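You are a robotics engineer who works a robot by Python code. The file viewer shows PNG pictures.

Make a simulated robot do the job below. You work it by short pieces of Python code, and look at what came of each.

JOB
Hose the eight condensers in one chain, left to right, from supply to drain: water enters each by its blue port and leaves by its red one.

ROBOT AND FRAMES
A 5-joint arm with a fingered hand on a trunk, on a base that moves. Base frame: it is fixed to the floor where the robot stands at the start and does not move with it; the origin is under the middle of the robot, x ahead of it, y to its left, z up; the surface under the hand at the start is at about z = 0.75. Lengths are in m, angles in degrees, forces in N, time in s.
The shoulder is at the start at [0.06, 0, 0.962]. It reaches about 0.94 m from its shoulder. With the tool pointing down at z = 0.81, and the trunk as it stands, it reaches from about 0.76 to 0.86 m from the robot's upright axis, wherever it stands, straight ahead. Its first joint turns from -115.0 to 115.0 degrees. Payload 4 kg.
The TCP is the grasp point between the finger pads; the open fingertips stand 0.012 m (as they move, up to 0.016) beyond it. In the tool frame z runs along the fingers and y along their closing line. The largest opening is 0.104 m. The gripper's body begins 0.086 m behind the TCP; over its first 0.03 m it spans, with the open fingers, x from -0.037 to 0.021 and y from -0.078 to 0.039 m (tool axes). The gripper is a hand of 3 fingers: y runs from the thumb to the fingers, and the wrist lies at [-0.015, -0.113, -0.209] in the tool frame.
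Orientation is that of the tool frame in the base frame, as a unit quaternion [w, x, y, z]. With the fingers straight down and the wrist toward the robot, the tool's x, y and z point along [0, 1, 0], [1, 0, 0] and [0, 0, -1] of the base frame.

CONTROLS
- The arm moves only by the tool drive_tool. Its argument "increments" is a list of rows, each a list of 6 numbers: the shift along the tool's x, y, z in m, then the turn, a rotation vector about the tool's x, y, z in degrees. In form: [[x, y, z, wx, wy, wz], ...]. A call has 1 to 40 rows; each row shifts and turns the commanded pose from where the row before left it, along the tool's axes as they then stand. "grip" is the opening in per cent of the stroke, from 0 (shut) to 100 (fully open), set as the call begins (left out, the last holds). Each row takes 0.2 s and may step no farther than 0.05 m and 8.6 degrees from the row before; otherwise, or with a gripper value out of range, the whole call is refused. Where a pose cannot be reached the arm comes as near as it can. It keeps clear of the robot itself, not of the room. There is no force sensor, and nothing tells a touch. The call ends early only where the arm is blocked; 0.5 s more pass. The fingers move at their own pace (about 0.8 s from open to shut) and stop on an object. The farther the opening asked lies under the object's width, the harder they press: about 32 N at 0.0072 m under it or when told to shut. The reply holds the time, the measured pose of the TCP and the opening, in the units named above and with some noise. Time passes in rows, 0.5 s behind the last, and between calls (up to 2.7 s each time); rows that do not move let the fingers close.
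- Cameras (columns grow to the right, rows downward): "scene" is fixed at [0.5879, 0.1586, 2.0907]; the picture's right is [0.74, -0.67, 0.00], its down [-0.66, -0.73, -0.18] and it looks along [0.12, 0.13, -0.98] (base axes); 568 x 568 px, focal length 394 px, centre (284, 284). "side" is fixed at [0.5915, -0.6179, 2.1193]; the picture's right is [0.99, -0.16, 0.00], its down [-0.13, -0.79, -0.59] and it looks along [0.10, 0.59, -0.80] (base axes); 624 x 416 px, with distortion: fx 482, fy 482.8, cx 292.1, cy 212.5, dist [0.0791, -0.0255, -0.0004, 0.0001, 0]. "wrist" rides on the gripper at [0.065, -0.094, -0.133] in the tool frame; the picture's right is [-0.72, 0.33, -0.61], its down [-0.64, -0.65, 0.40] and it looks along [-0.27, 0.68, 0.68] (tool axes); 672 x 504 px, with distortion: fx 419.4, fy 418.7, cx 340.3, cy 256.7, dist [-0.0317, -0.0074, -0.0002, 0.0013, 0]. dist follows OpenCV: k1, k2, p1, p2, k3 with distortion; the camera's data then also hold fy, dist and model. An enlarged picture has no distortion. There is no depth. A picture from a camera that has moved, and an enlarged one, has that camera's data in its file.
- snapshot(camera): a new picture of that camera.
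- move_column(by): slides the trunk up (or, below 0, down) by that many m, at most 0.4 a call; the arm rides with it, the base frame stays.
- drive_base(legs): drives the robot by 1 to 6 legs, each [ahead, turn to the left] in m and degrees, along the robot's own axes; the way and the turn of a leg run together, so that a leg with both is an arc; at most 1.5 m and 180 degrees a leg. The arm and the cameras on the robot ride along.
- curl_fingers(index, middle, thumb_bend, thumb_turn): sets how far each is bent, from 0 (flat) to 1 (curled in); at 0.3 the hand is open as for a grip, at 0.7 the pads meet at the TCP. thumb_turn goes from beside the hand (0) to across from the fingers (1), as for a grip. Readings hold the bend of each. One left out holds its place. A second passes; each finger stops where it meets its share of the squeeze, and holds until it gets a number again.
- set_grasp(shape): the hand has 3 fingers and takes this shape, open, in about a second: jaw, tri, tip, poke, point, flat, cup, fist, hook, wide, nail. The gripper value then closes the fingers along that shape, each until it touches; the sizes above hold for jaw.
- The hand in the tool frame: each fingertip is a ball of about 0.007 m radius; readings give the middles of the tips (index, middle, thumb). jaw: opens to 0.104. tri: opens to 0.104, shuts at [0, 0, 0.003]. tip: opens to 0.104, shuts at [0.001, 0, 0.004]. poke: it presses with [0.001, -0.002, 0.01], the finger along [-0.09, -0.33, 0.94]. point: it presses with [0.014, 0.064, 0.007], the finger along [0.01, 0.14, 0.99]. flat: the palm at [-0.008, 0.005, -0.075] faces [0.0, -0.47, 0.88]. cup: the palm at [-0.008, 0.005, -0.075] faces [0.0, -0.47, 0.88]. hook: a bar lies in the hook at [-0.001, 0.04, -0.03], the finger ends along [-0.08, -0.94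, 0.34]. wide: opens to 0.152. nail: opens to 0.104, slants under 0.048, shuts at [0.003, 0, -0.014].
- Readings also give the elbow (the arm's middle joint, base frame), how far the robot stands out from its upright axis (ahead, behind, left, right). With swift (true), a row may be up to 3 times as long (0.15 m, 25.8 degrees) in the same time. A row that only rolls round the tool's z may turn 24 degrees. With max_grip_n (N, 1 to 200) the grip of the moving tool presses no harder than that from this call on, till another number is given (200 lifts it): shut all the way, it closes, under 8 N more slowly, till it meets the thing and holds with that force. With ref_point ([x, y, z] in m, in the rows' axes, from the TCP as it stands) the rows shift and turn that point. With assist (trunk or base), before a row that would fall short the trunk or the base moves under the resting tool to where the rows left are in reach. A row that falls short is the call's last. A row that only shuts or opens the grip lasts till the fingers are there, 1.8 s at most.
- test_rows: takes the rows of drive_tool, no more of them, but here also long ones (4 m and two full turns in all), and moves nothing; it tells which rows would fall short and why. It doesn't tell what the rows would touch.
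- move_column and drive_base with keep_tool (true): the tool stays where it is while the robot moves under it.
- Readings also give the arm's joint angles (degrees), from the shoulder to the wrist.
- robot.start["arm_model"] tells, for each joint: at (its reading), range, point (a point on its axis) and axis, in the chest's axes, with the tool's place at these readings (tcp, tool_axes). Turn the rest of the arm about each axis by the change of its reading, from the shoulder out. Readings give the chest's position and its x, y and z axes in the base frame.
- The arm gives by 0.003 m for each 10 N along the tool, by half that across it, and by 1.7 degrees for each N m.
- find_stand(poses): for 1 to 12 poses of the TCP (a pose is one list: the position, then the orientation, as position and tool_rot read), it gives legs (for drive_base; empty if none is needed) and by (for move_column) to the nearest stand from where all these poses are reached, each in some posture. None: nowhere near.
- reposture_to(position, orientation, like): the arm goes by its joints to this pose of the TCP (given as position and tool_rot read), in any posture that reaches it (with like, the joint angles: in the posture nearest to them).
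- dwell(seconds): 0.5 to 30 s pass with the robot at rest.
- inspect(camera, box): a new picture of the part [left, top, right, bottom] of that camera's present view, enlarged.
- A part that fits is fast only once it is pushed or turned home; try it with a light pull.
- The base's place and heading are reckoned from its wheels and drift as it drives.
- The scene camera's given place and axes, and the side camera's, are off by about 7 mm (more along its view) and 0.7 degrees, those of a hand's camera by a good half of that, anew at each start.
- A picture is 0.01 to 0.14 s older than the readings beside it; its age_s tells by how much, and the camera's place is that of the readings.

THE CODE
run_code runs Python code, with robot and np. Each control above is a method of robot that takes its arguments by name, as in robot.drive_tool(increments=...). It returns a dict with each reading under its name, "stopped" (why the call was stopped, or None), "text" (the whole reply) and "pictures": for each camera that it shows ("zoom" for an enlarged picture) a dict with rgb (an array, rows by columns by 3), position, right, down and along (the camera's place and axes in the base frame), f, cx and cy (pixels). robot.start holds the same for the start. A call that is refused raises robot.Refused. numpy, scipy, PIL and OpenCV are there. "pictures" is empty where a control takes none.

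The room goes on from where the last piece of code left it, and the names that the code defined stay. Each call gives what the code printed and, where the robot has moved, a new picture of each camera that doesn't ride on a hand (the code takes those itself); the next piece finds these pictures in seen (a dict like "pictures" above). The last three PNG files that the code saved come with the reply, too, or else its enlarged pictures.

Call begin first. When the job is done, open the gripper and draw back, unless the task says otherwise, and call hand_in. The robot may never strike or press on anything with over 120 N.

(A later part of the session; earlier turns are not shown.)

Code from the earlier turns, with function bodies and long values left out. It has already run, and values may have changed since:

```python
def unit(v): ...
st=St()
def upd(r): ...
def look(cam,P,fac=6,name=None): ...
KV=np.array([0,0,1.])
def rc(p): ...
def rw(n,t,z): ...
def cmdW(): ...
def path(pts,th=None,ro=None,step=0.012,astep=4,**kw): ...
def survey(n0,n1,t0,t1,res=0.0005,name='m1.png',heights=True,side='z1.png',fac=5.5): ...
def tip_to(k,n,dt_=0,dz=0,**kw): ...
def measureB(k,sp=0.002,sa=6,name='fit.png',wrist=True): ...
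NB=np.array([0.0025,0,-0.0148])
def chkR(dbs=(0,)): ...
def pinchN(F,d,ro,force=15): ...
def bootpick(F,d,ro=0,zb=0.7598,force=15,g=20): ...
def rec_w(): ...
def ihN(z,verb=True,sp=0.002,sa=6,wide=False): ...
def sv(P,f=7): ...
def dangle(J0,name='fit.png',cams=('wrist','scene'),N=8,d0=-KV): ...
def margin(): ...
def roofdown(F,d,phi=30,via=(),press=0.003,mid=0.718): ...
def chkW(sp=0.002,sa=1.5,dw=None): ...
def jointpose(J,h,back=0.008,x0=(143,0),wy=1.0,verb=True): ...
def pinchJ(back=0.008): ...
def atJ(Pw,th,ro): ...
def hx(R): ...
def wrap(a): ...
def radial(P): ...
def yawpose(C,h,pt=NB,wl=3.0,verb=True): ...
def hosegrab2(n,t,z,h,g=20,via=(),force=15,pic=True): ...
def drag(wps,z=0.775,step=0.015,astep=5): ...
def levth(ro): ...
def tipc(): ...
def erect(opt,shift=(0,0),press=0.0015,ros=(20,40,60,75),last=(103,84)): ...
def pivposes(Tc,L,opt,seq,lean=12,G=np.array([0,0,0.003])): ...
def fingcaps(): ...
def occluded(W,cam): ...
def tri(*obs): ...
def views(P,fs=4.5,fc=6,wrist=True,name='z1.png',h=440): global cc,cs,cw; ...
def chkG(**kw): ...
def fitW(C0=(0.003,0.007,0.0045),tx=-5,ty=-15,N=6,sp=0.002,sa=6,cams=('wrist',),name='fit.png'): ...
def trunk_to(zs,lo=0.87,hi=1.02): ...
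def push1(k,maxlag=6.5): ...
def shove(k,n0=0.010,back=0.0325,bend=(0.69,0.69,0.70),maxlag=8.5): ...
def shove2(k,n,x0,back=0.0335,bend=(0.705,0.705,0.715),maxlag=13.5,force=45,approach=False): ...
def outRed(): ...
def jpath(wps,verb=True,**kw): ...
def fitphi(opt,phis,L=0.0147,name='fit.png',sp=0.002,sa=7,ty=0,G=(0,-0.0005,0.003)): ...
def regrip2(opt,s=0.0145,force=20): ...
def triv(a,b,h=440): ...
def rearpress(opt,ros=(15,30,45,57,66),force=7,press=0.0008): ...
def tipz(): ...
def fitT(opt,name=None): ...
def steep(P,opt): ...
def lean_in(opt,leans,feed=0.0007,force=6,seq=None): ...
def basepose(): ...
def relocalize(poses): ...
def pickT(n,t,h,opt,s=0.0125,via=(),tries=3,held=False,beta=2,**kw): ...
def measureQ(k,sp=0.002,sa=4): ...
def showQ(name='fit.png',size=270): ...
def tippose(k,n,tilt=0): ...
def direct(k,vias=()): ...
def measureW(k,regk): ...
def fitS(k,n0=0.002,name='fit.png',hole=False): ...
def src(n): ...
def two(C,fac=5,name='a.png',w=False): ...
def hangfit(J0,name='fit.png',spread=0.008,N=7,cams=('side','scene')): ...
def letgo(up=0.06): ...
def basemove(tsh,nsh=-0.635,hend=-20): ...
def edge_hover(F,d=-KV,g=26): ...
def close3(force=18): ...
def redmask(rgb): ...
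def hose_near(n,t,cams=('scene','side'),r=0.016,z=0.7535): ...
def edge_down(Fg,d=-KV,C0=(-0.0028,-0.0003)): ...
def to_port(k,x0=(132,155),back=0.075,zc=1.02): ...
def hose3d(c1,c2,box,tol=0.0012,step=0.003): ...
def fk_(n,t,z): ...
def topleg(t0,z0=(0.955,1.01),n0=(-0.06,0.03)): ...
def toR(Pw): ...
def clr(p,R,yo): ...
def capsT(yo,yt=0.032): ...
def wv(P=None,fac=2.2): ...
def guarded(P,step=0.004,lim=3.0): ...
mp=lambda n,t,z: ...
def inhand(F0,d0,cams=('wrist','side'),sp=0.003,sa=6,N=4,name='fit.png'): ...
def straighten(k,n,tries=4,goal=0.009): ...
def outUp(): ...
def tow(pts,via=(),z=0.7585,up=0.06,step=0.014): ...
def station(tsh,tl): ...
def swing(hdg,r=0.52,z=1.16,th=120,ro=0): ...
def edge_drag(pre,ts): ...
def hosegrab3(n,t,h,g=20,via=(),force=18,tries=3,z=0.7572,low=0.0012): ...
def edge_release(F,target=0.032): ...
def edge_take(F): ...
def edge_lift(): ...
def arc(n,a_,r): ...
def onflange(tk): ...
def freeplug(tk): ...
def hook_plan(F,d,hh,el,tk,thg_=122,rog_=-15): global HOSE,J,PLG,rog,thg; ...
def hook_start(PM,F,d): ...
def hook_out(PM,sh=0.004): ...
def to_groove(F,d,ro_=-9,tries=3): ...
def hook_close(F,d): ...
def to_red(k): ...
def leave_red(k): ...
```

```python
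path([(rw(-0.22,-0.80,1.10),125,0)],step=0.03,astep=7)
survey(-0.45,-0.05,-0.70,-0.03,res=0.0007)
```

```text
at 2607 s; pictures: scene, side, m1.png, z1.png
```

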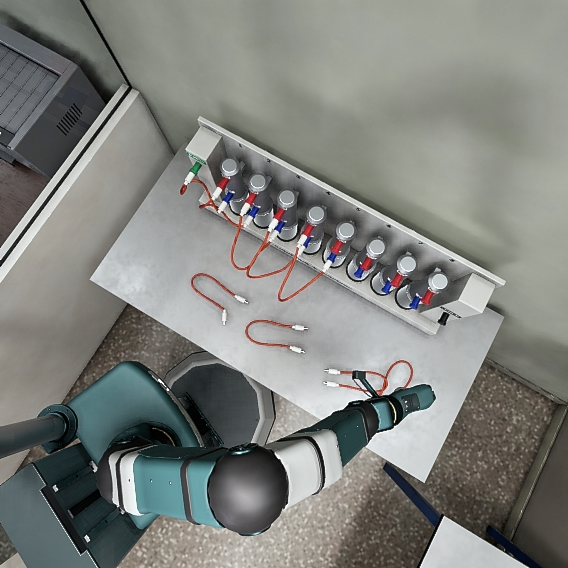

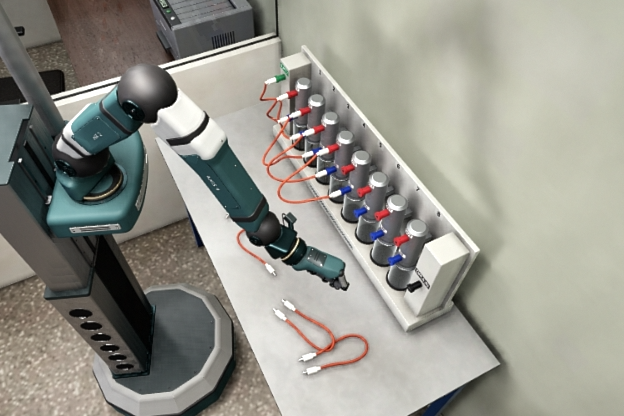

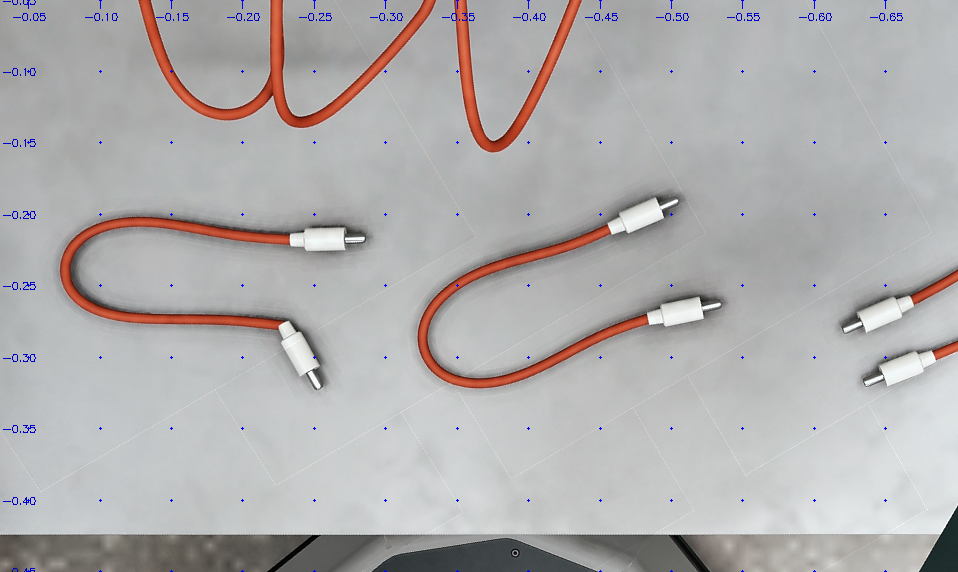

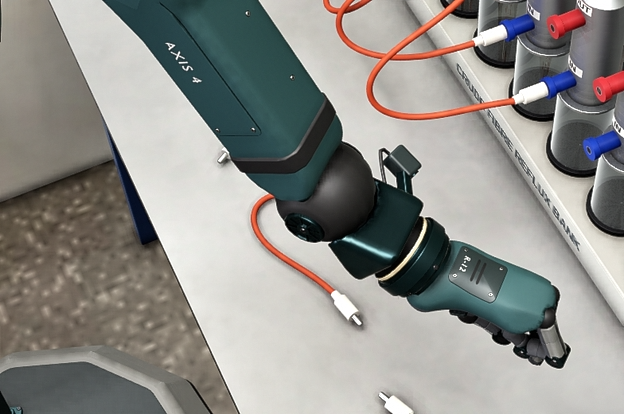

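```python
path([(rw(-0.22,-0.55,1.12),125,0),(rw(-0.22,-0.35,1.14),120,0)],step=0.03,astep=7)
survey(-0.42,-0.06,-0.98,-0.56,res=0.0005)
look('side',rw(-0.25,-0.78,0.76),6,'z1.png');
```

```text
Traceback (most recent call last):
  File "code375", line 1, in <module>
    path([(rw(-0.22,-0.55,1.12),125,0),(rw(-0.22,-0.35,1.14),120,0)],step=0.03,astep=7)
    ~~~~^^^^^^^^^^^^^^^^^^^^^^^^^^^^^^^^^^^^^^^^^^^^^^^^^^^^^^^^^^^^^^^^^^^^^^^^^^^^^^^
  File "code34", line 13, in path
    out+=plan(p0,t0,r0,toO(p),t1,r1,step,astep);p0,t0,r0=toO(p),t1,r1
         ~~~~^^^^^^^^^^^^^^^^^^^^^^^^^^^^^^^^^^
  File "code6", line 29, in plan
    if not ok: raise ValueError(f'unreachable {pi} {q}')
               ^^^^^^^^^^^^^^^^^^^^^^^^^^^^^^^^^^^^^^^^^
ValueError: unreachable [0.6911 0.151  1.1234] [  3.8334  21.4539   0.     146.1397   0.     -43.3079   0.    ]
at 2607 s; pictures: none, as the robot has not moved
```

```python
swing(5)
survey(-0.42,-0.06,-0.98,-0.56,res=0.0005)
look('side',rw(-0.25,-0.78,0.76),6,'z1.png');
```

```text
chest [-0.6868 -0.3247  1.3208] heading -21.1 shoulder [-0.6308 -0.3464  1.3208]
at 2611 s; pictures: scene, side, m1.png, z1.png
```

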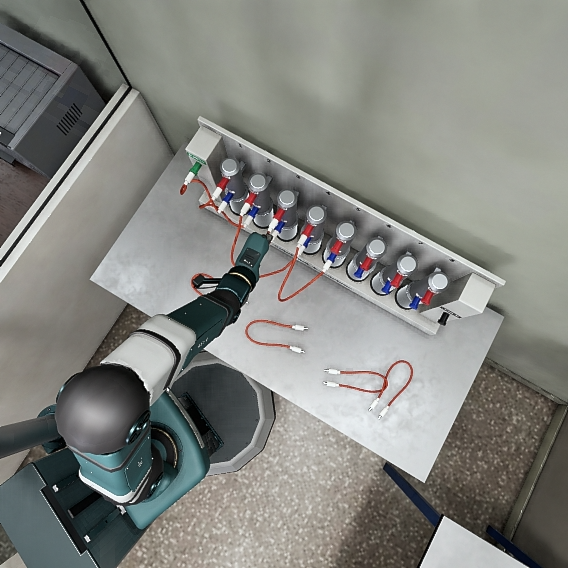

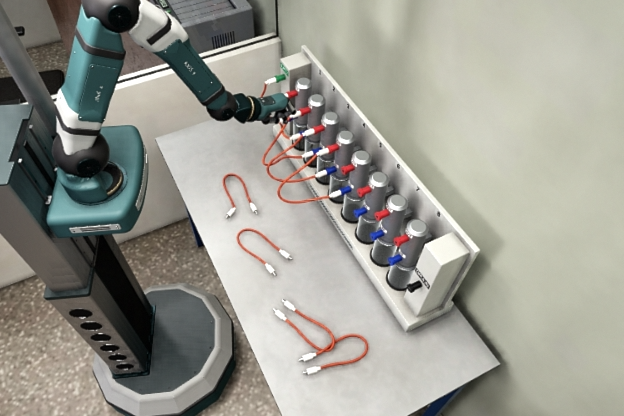

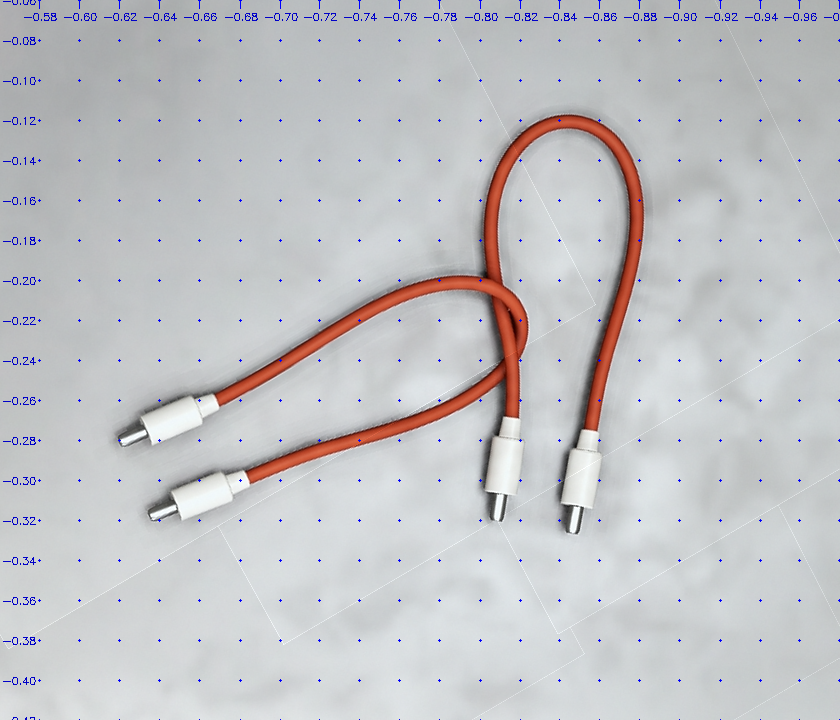

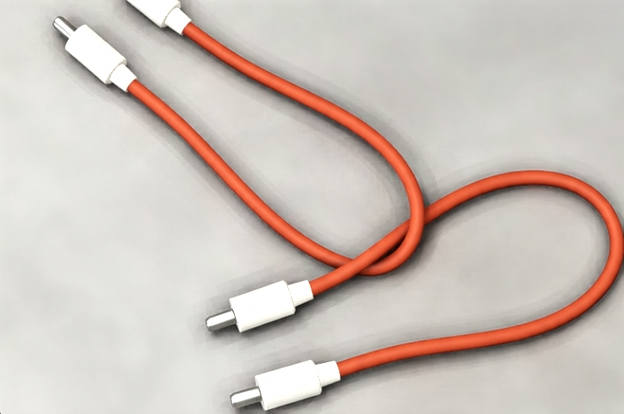

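```python
swing(-35)
tow([(-0.322,-0.70),(-0.26,-0.69),(-0.205,-0.70)],via=[(rw(-0.26,-0.66,0.95),135,0)],up=0.05)
path([(rw(-0.27,-0.52,0.90),143,0),(rw(-0.25,-0.28,0.88),143,0)],step=0.03,astep=7)
survey(-0.44,-0.06,-0.98,-0.30,res=0.0007,side=None)
```

```text
chest [-0.6868 -0.325   1.3208] heading -21.1 shoulder [-0.6309 -0.3467  1.3208]
lag 1.8 -0.19999999999999996
end lag [-2.1 -2.3  0.5]
at 2626 s; pictures: scene, side, m1.png
```

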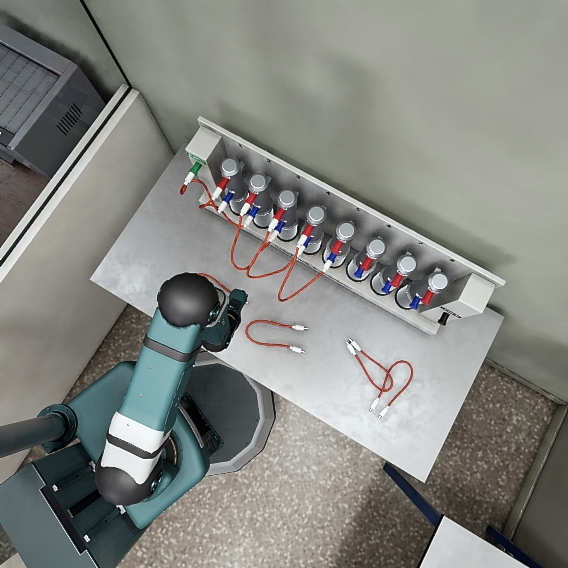

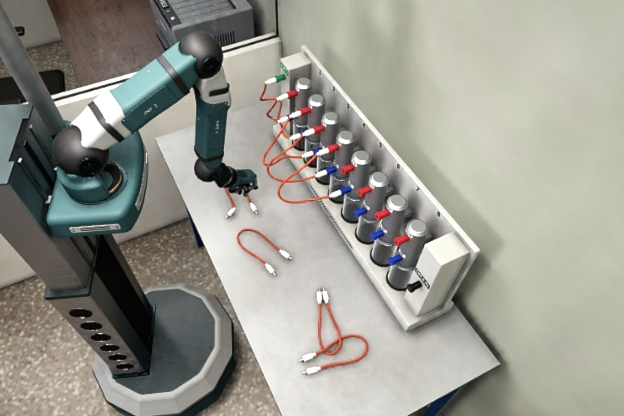

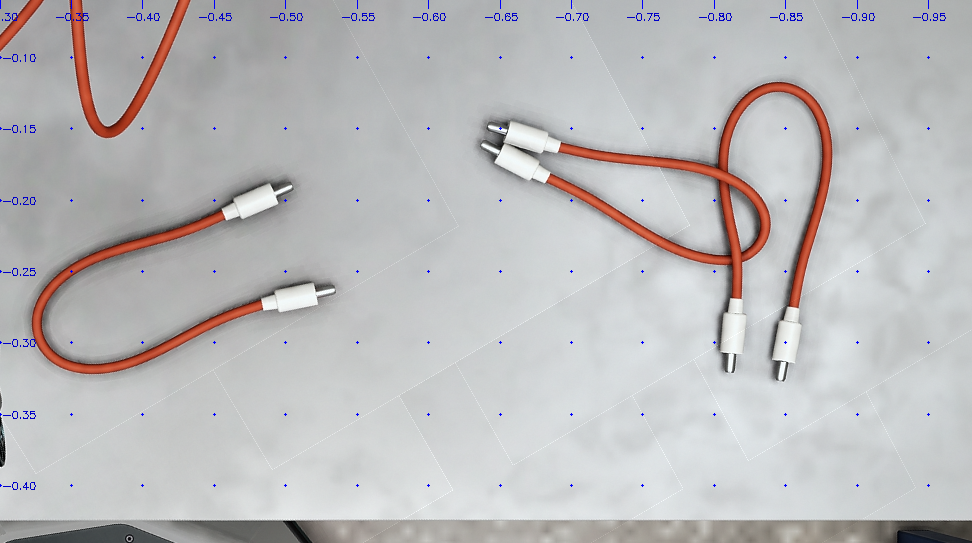

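```python
tow([(-0.285,-0.352),(-0.262,-0.325),(-0.235,-0.305)],up=0.04)
path([(rw(-0.29,-0.20,0.86),143,0)],step=0.03,astep=7)
survey(-0.40,-0.10,-0.58,-0.24,res=0.0005,side=None)
```

```text
lag 0.2 -0.30000000000000004
end lag [-0.1 -1.2 -0.1]
at 2633 s; pictures: scene, side, m1.png
```

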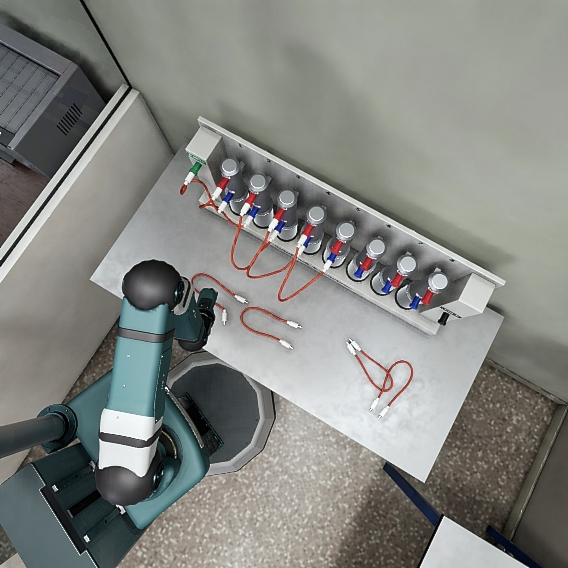

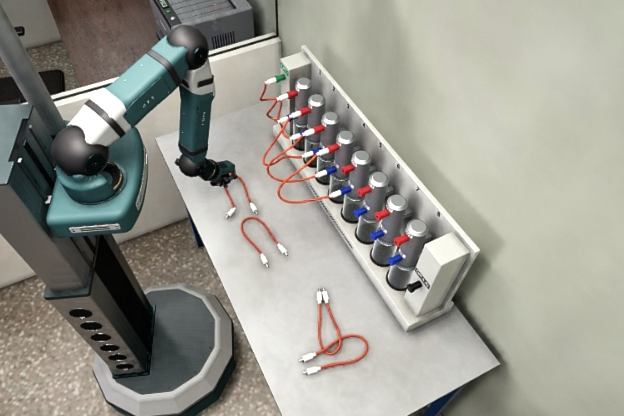

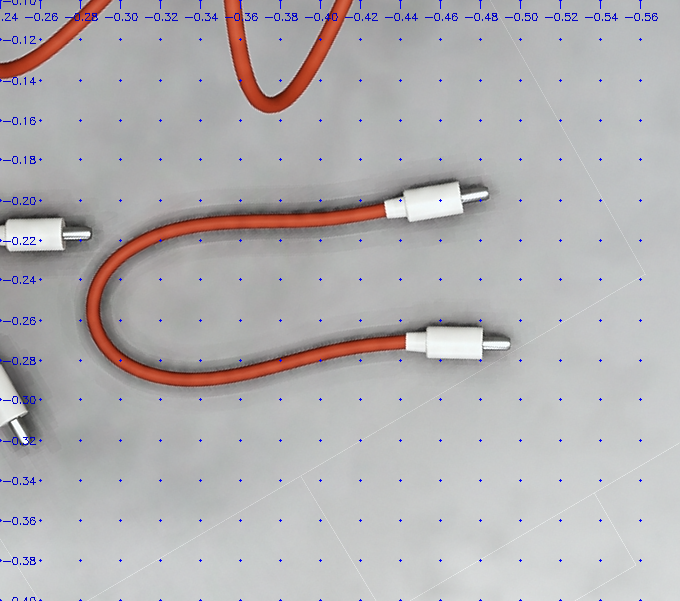

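```python
n,t,h=hose_near(-0.281,-0.384)
print(hosegrab3(n,t,h,via=[(rw(-0.28,-0.30,0.85),143,0)],low=0.0016))
```

```text
scene [-0.2809 -0.384 ] h 105 rel 21 width 6.8 len 31.8
   side [-0.2808 -0.384 ] h 105 rel 21 width 7.2 len 31.9
rel 21 th 140 ro -27 x el -17 y el -0 hx 104 [-14.  89. 114. -64.] True (0.0045, 'hand[6, -32, -14]', 'table')
lag -0.1 [ 0.4 -1.3  2.2]
width 15.7
True
at 2643 s; pictures: scene, side, w.png
```

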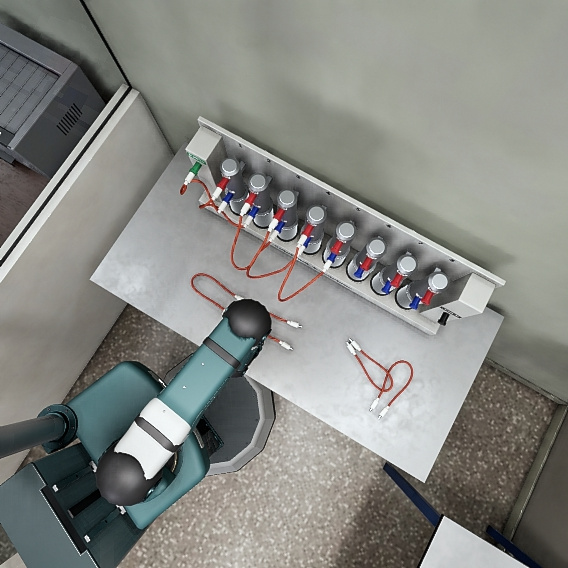

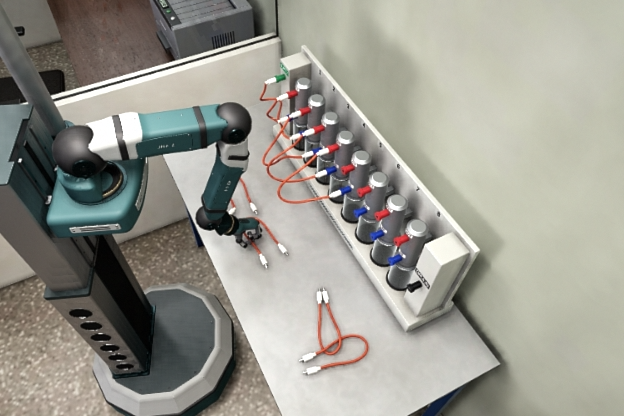

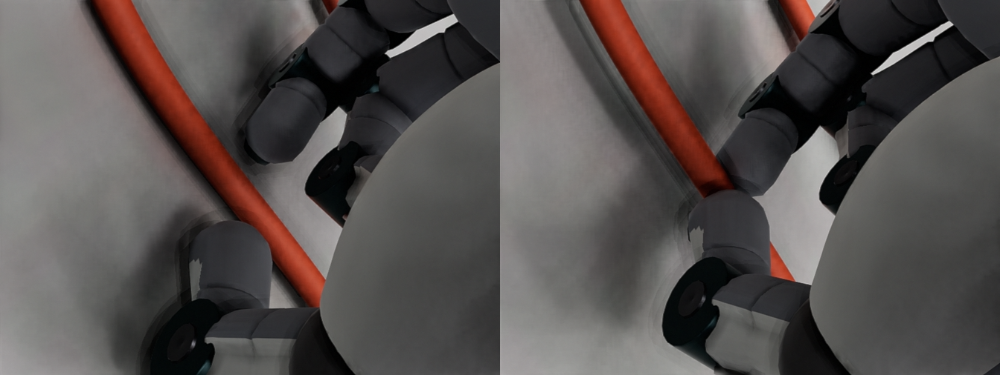

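```python
ts=-0.63
F,d=edge_drag([(n,t,h),(-0.325,-0.395,95),(-0.345,-0.46,72),(-0.36,ts+0.10,52)],ts)
```

```text
score 83 F [-0.4561 -0.6732  0.699 ] J [-0.4564 -0.6727  0.7365] (np.float64(-61.4), np.float64(-89.1))
at 2654 s; pictures: scene, side, fit.png, a.png
```

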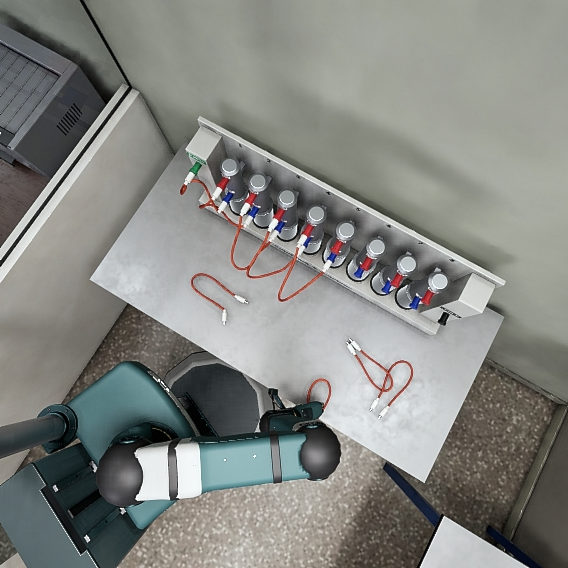

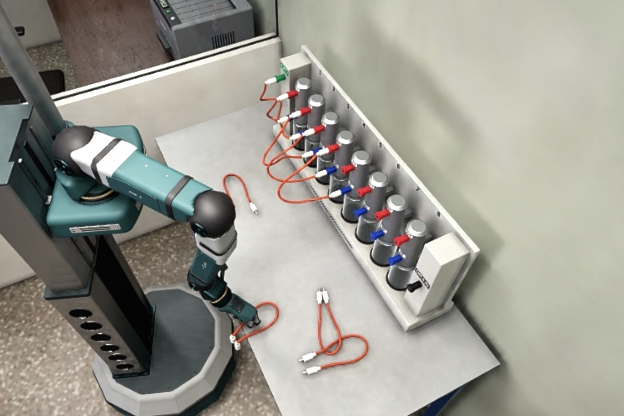

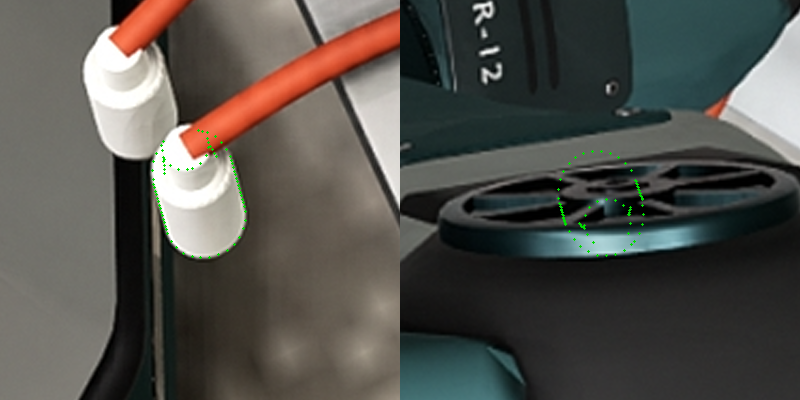

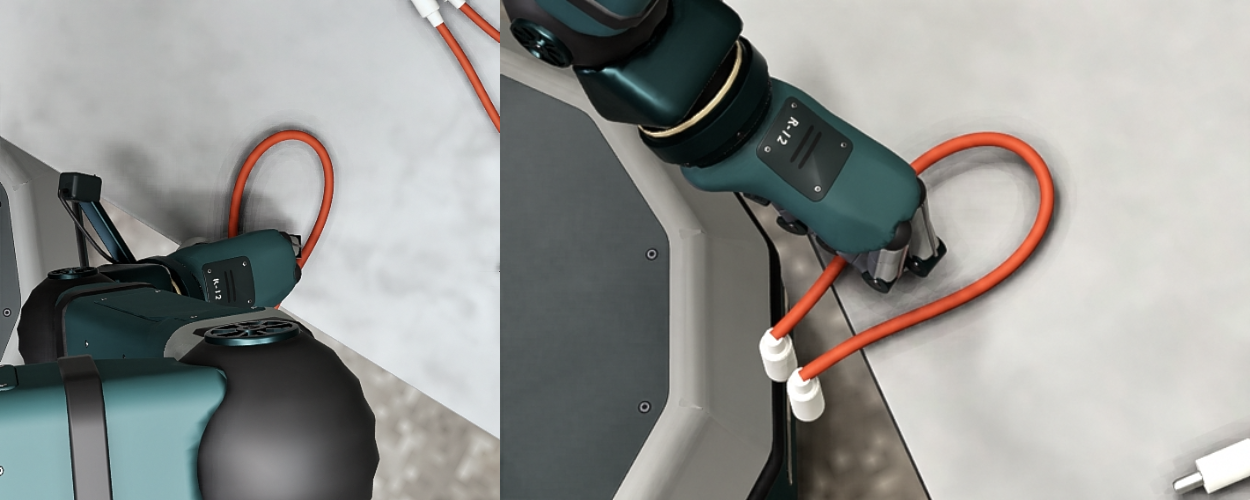

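```python
drag([(-0.395,-0.625,37,0.785),(-0.36,-0.63,37,0.795),(-0.325,-0.65,40,0.785),(-0.31,-0.665,42,0.77)],step=0.008)
print((st.tips*1e3).round(1).tolist());two(rw(-0.33,-0.68,0.76),4)
```

```text
[[4.6, 5.5, -14.3], [-9.1, -2.1, -58.7], [2.0, -9.7, -14.5]]
at 2658 s; pictures: scene, side, a.png
```

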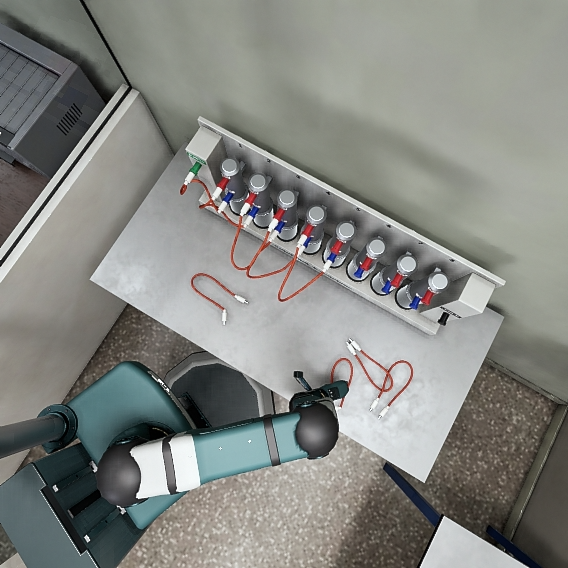

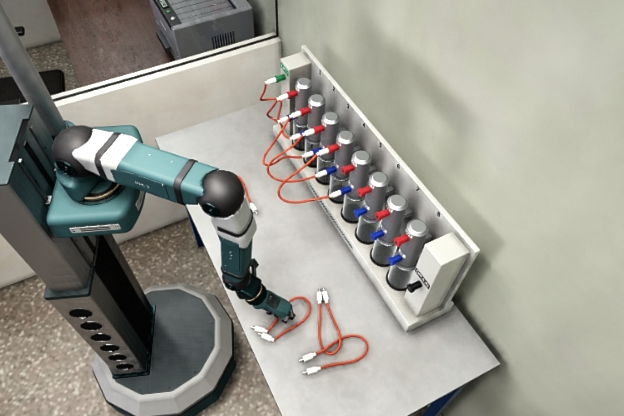

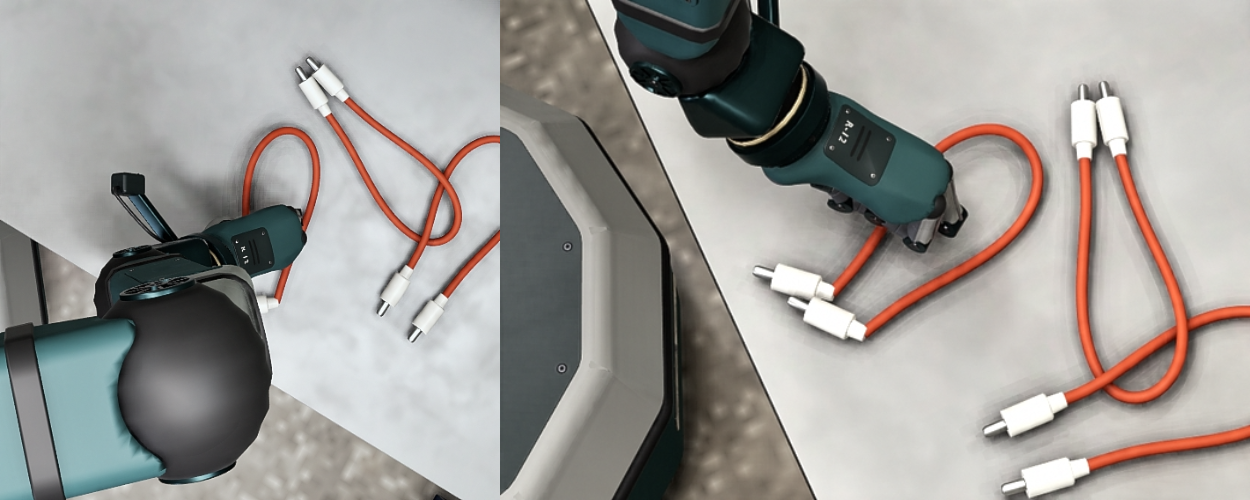

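```python
drag([(-0.305,-0.60,48),(-0.32,-0.57,50),(-0.35,-0.562,48),(-0.385,-0.562,45)],z=0.764,step=0.012)
print((st.tips*1e3).round(1).tolist());two(rw(-0.38,-0.60,0.76),4.5)
```

```text
[[4.6, 5.5, -14.3], [-9.1, -2.1, -58.7], [2.8, -11.0, -13.4]]
at 2662 s; pictures: scene, side, a.png
```

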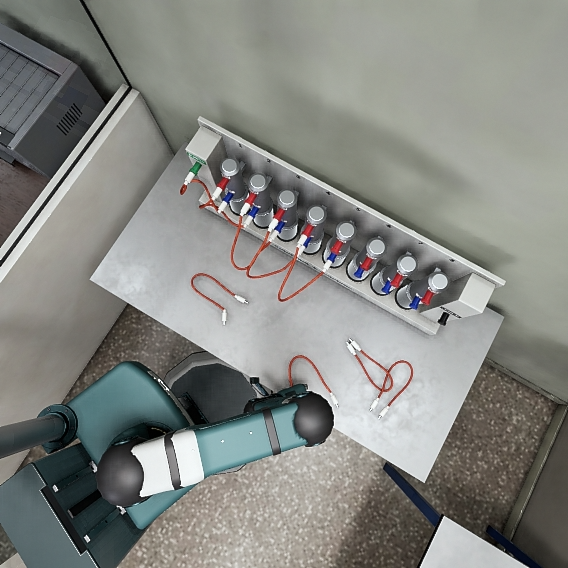

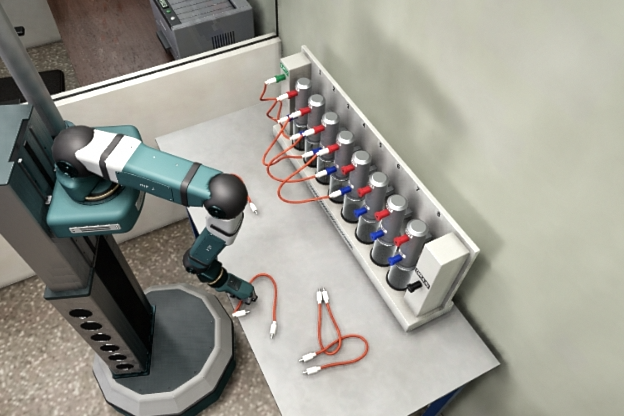

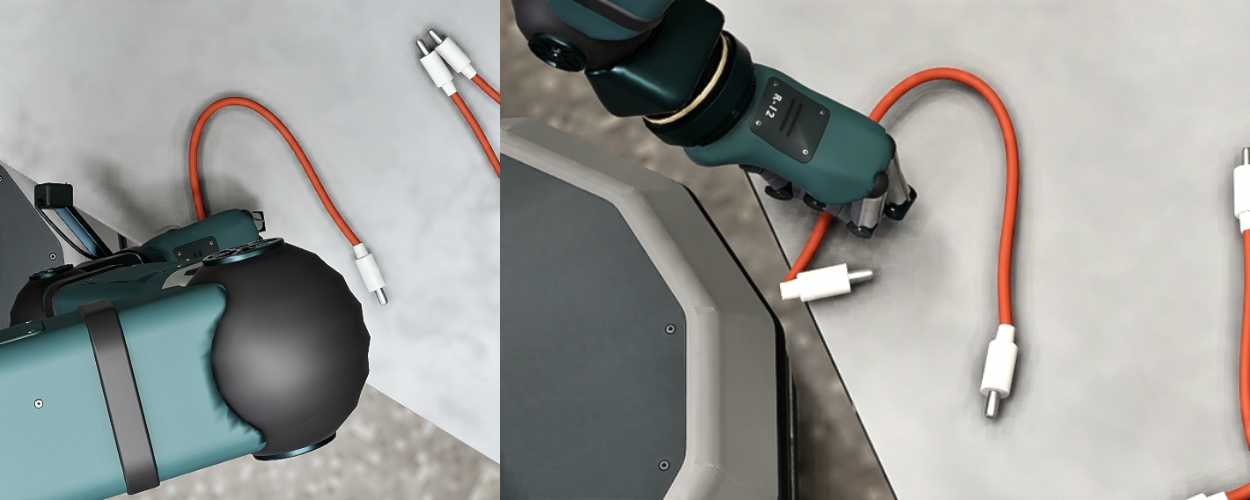

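```python
drag([(-0.415,-0.568,42),(-0.436,-0.575,39)],z=0.764,step=0.012)
drag([(-0.404,-0.603,39)],z=0.760,step=0.008);upd(robot.dwell(seconds=4))
p,R=cmdW();J0=p+R@NB-0.06*R[:,0];J0[2]=0.754
F,d=hangfit(J0,spread=0.016,N=14);two(rw(-0.40,-0.62,0.76))
```

```text
score 86 F [-0.4581 -0.6375  0.726 ] J [-0.4583 -0.6378  0.7635] (np.float64(48.8), np.float64(-89.4))
at 2669 s; pictures: scene, side, fit.png, a.png
```

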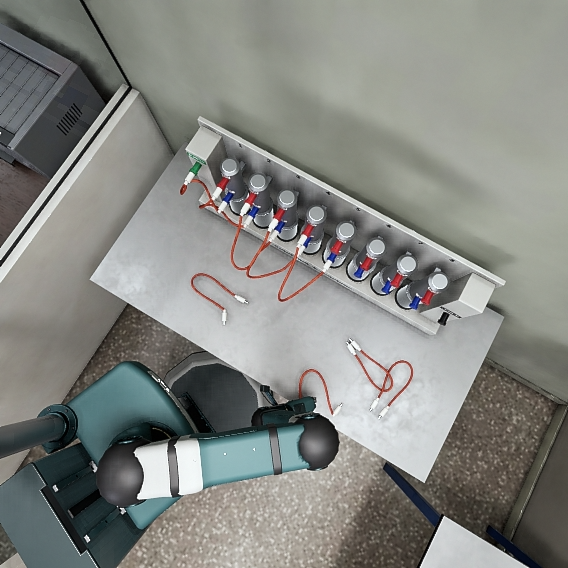

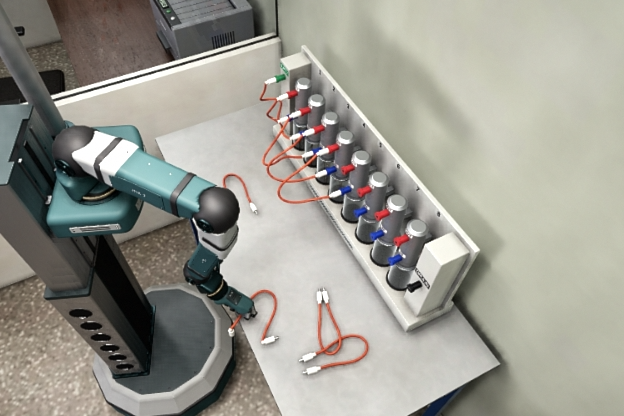

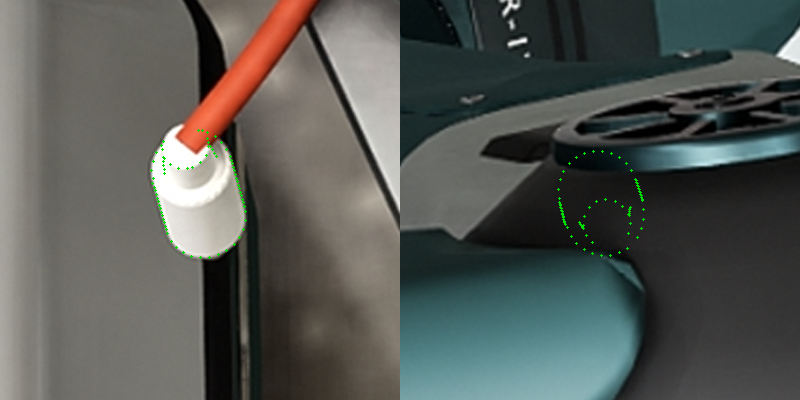

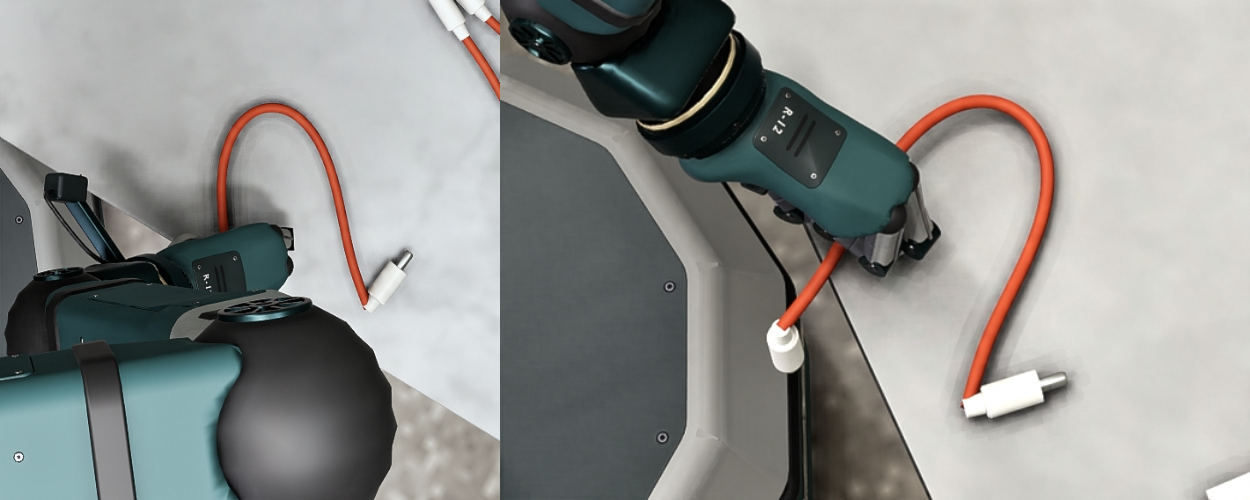

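```python
c=look('side',F,3);v=unit(F-c['position']);F=F+v*((0.752-0.0375-F[2])/v[2]);print(rc(F))
F,d=edge_release(F)
```

```text
[-0.4574 -0.6326  0.7145]
score 86 F [-0.4536 -0.6372  0.7209] J [-0.4537 -0.6371  0.7584] (np.float64(-32.1), np.float64(-89.8))
at 2679 s; pictures: scene, side, fit.png, a.png
```

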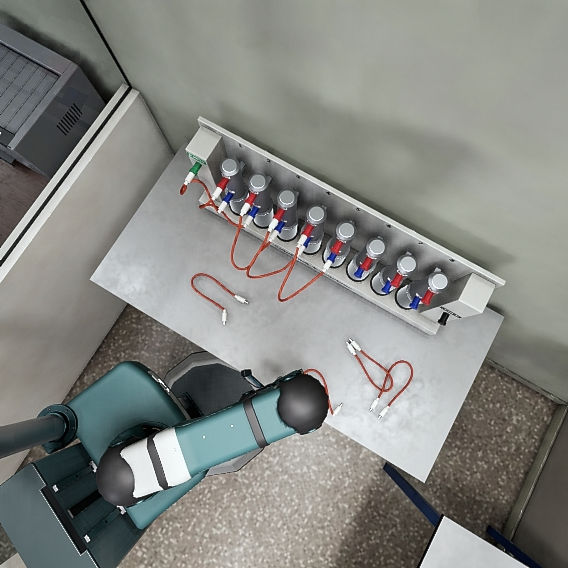

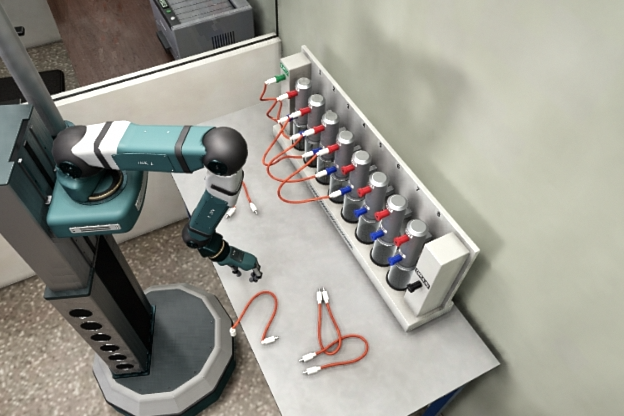

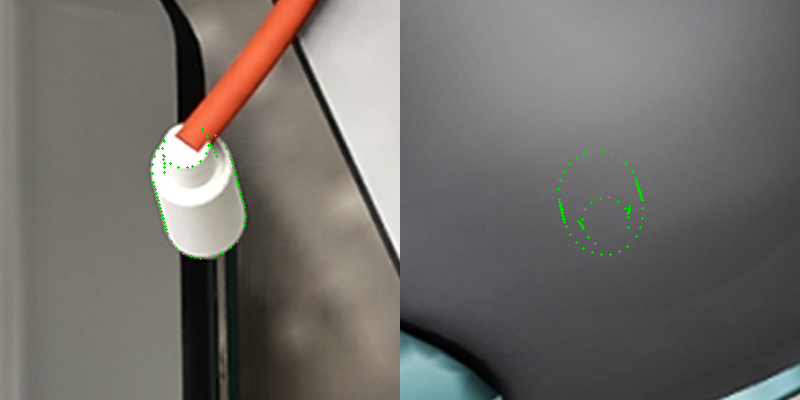

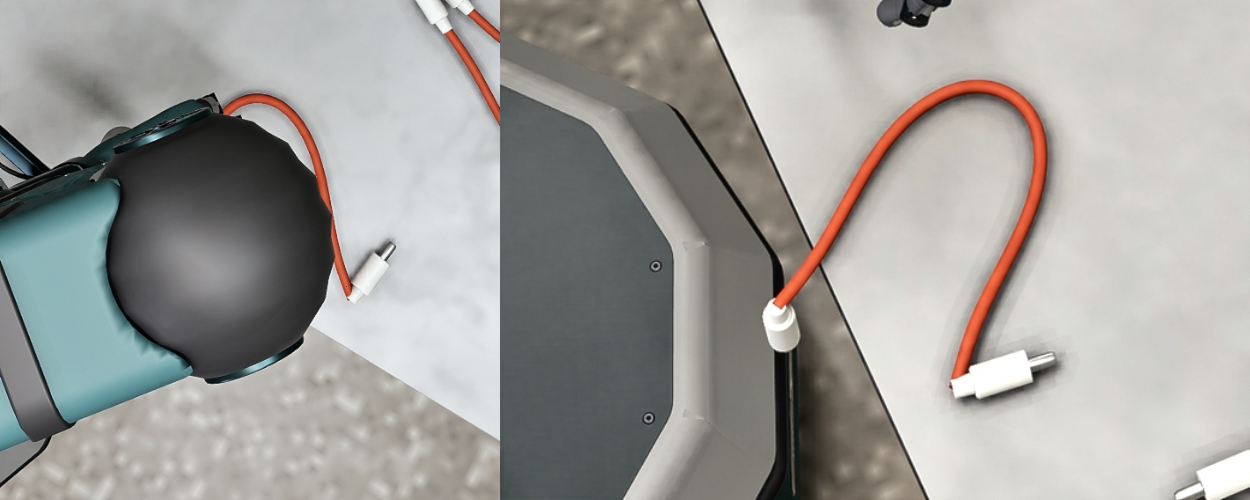

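```python
path([(rw(-0.33,-0.44,0.84),143,0)],step=0.03,astep=7)
F,d=hangfit(F-0.0375*d-0.004*KV,spread=0.008,N=8)
```

```text
score 117 F [-0.4534 -0.6358  0.7175] J [-0.4536 -0.6356  0.755 ] (np.float64(-44.3), np.float64(-89.6))
at 2680 s; pictures: scene, side, fit.png
```

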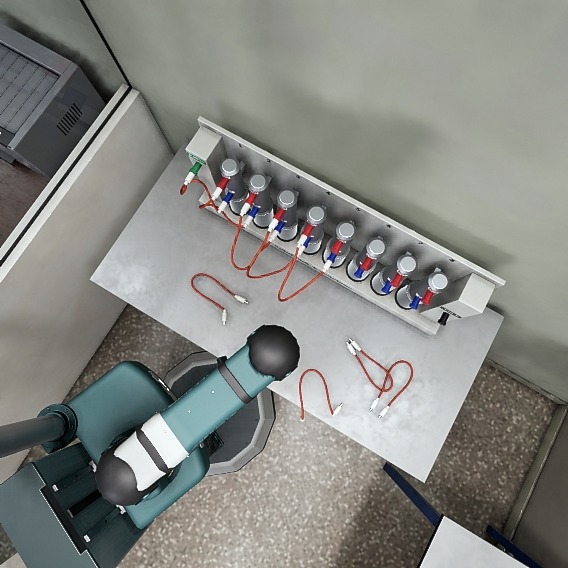

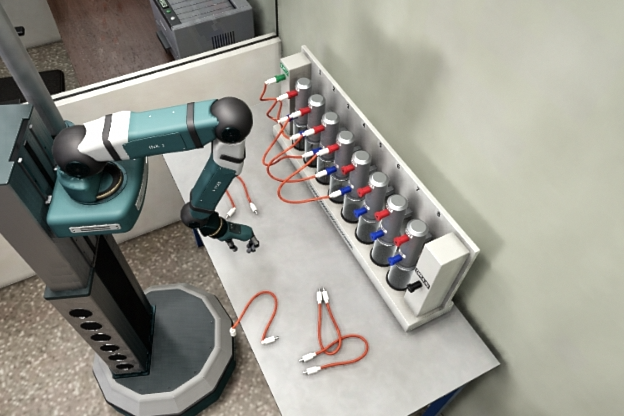

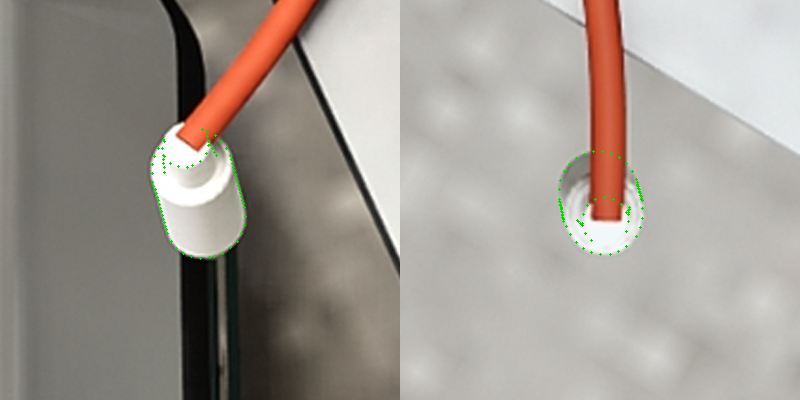

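```python
path([(rw(-0.42,-0.60,0.83),143,0)],step=0.03,astep=7)
edge_take(F)
```

```text
wrist score 59 diff [-0.7 -0.3  0.9] depth -0.6 (np.float64(-108.1), np.float64(-90.0))
shift [-0.7 -0.8] [[6.6, 21.6, 3.8], [-10.9, 19.9, 4.4], [0.6, -21.6, 3.2]]
lag [-1.  -0.7  2.5] [-0.2 -0.3  2.3] [-0.6 -0.2  3.1]
  t 2687.6 score 41 C [-1.2 -0.5  6. ] tilt x 0.4 y -0.3 tips [[6.1, 18.2, 3.9], [-11.0, 18.8, 4.3], [-0.6, -20.1, 3.6]] gap 0.0252
recentred [ 1.6241 -0.2188  0.    ] [-2.2 -0.3  2.8]
   curl {'index': 0.66, 'middle': 0.66} [0.65, 0.66, 0.6, 1.0] [[7.0, 13.4, 3.9], [-10.5, 13.7, 3.7], [-0.6, -20.1, 3.6]] gap 0.0188 None
   curl {'thumb_bend': 0.73} [0.61, 0.62, 0.71, 1.0] [[7.1, 17.6, 6.0], [-11.1, 16.6, 6.1], [2.6, -4.2, 1.1]] gap 0.0062 None
score 21 C [-2.9  5.5  3.3] tilt x 2.6 y -10.3 tip [-0.4518 -0.6357  0.7042] [[7.1, 17.6, 6.0], [-11.1, 16.6, 6.1], [2.6, -4.2, 1.1]]
   inside 7.4 mm, to index 15.9 middle 14.1 thumb 11.4, middle ahead 0.0, pinch behind face 15.6
[-2.2  0.   2.6]
at 2691 s; pictures: scene, side, fit2.png, fit.png
```

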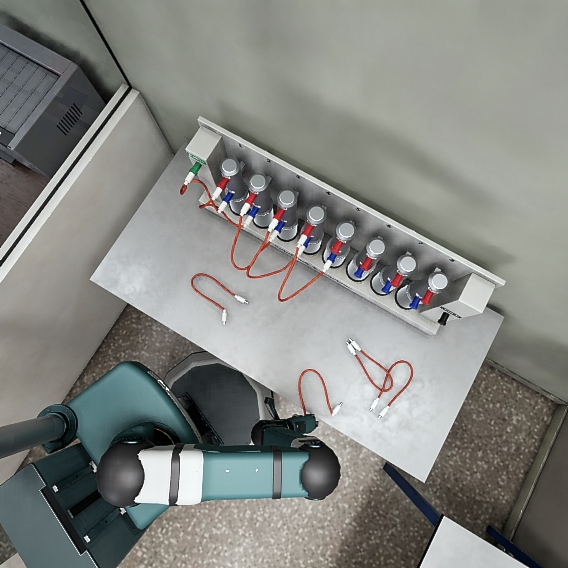

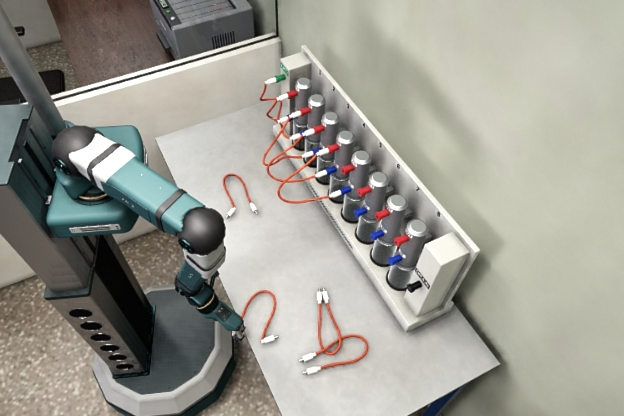

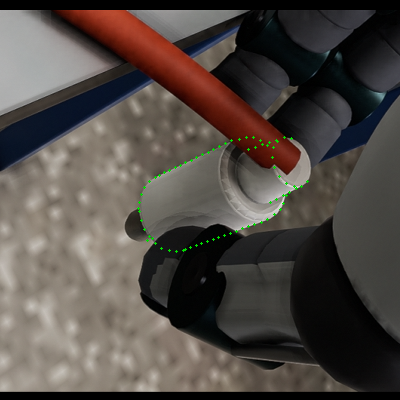

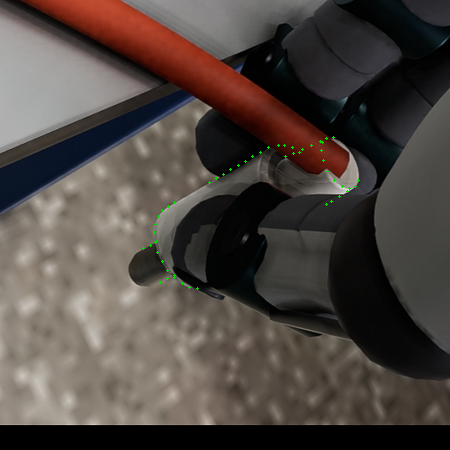

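```python
edge_lift();k='b6';to_port(k);measureB(k,name='fit2.png');print(margin())
if st.sw>45:
    tip_to(k,-0.035,step=0.01);measureB(k);print(margin())
```

```text
[[8.2, 16.3, 5.9], [-11.1, 16.6, 6.1], [2.6, -4.2, 1.1]]
score 87 C [-2.   7.3  5.4] tilt x 2.3 y -9.9 tip [-0.3918 -0.6069  0.8101] [[8.2, 16.3, 5.9], [-11.1, 16.6, 6.1], [2.6, -4.2, 1.1]]
   inside 7.6 mm, to index 13.6 middle 13.0 thumb 12.9, middle ahead 0.1, pinch behind face 17.4
port pose 133 146 [  1.  62.   0. 116.   0. -46. 146.] True
(0.104, 'hand[-8, -30, -14]', 'b5') [[10.0, 17.0, 7.1], [-10.1, 11.4, 4.0], [-4.3, -4.5, -0.6]]
t 2708.8 score 84/145 tip (n,t,z) [-71.3   1.7  -2.9] rear (t,z) [-7.2  3.6] dir [10.  -7.2] | hand C [1.3 6.7 9.7] beta 77.7 psi -7.3 gap 0.0105
inside 1.1 mm, to index 12.7 middle 12.9 thumb 14.3, middle ahead 2.3, pinch behind face 21.7
t 2711.2 score 100/150 tip (n,t,z) [-34.4  -0.4  -1.8] rear (t,z) [ 0.1 -2.4] dir [-0.6  0.7] | hand C [ 0.9  8.8 10.6] beta 77.9 psi -7.9 gap 0.0105
inside 2.6 mm, to index 11.3 middle 12.1 thumb 16.1, middle ahead 2.1, pinch behind face 22.3
at 2711 s; pictures: scene, side, fit2.png, fit.png
```

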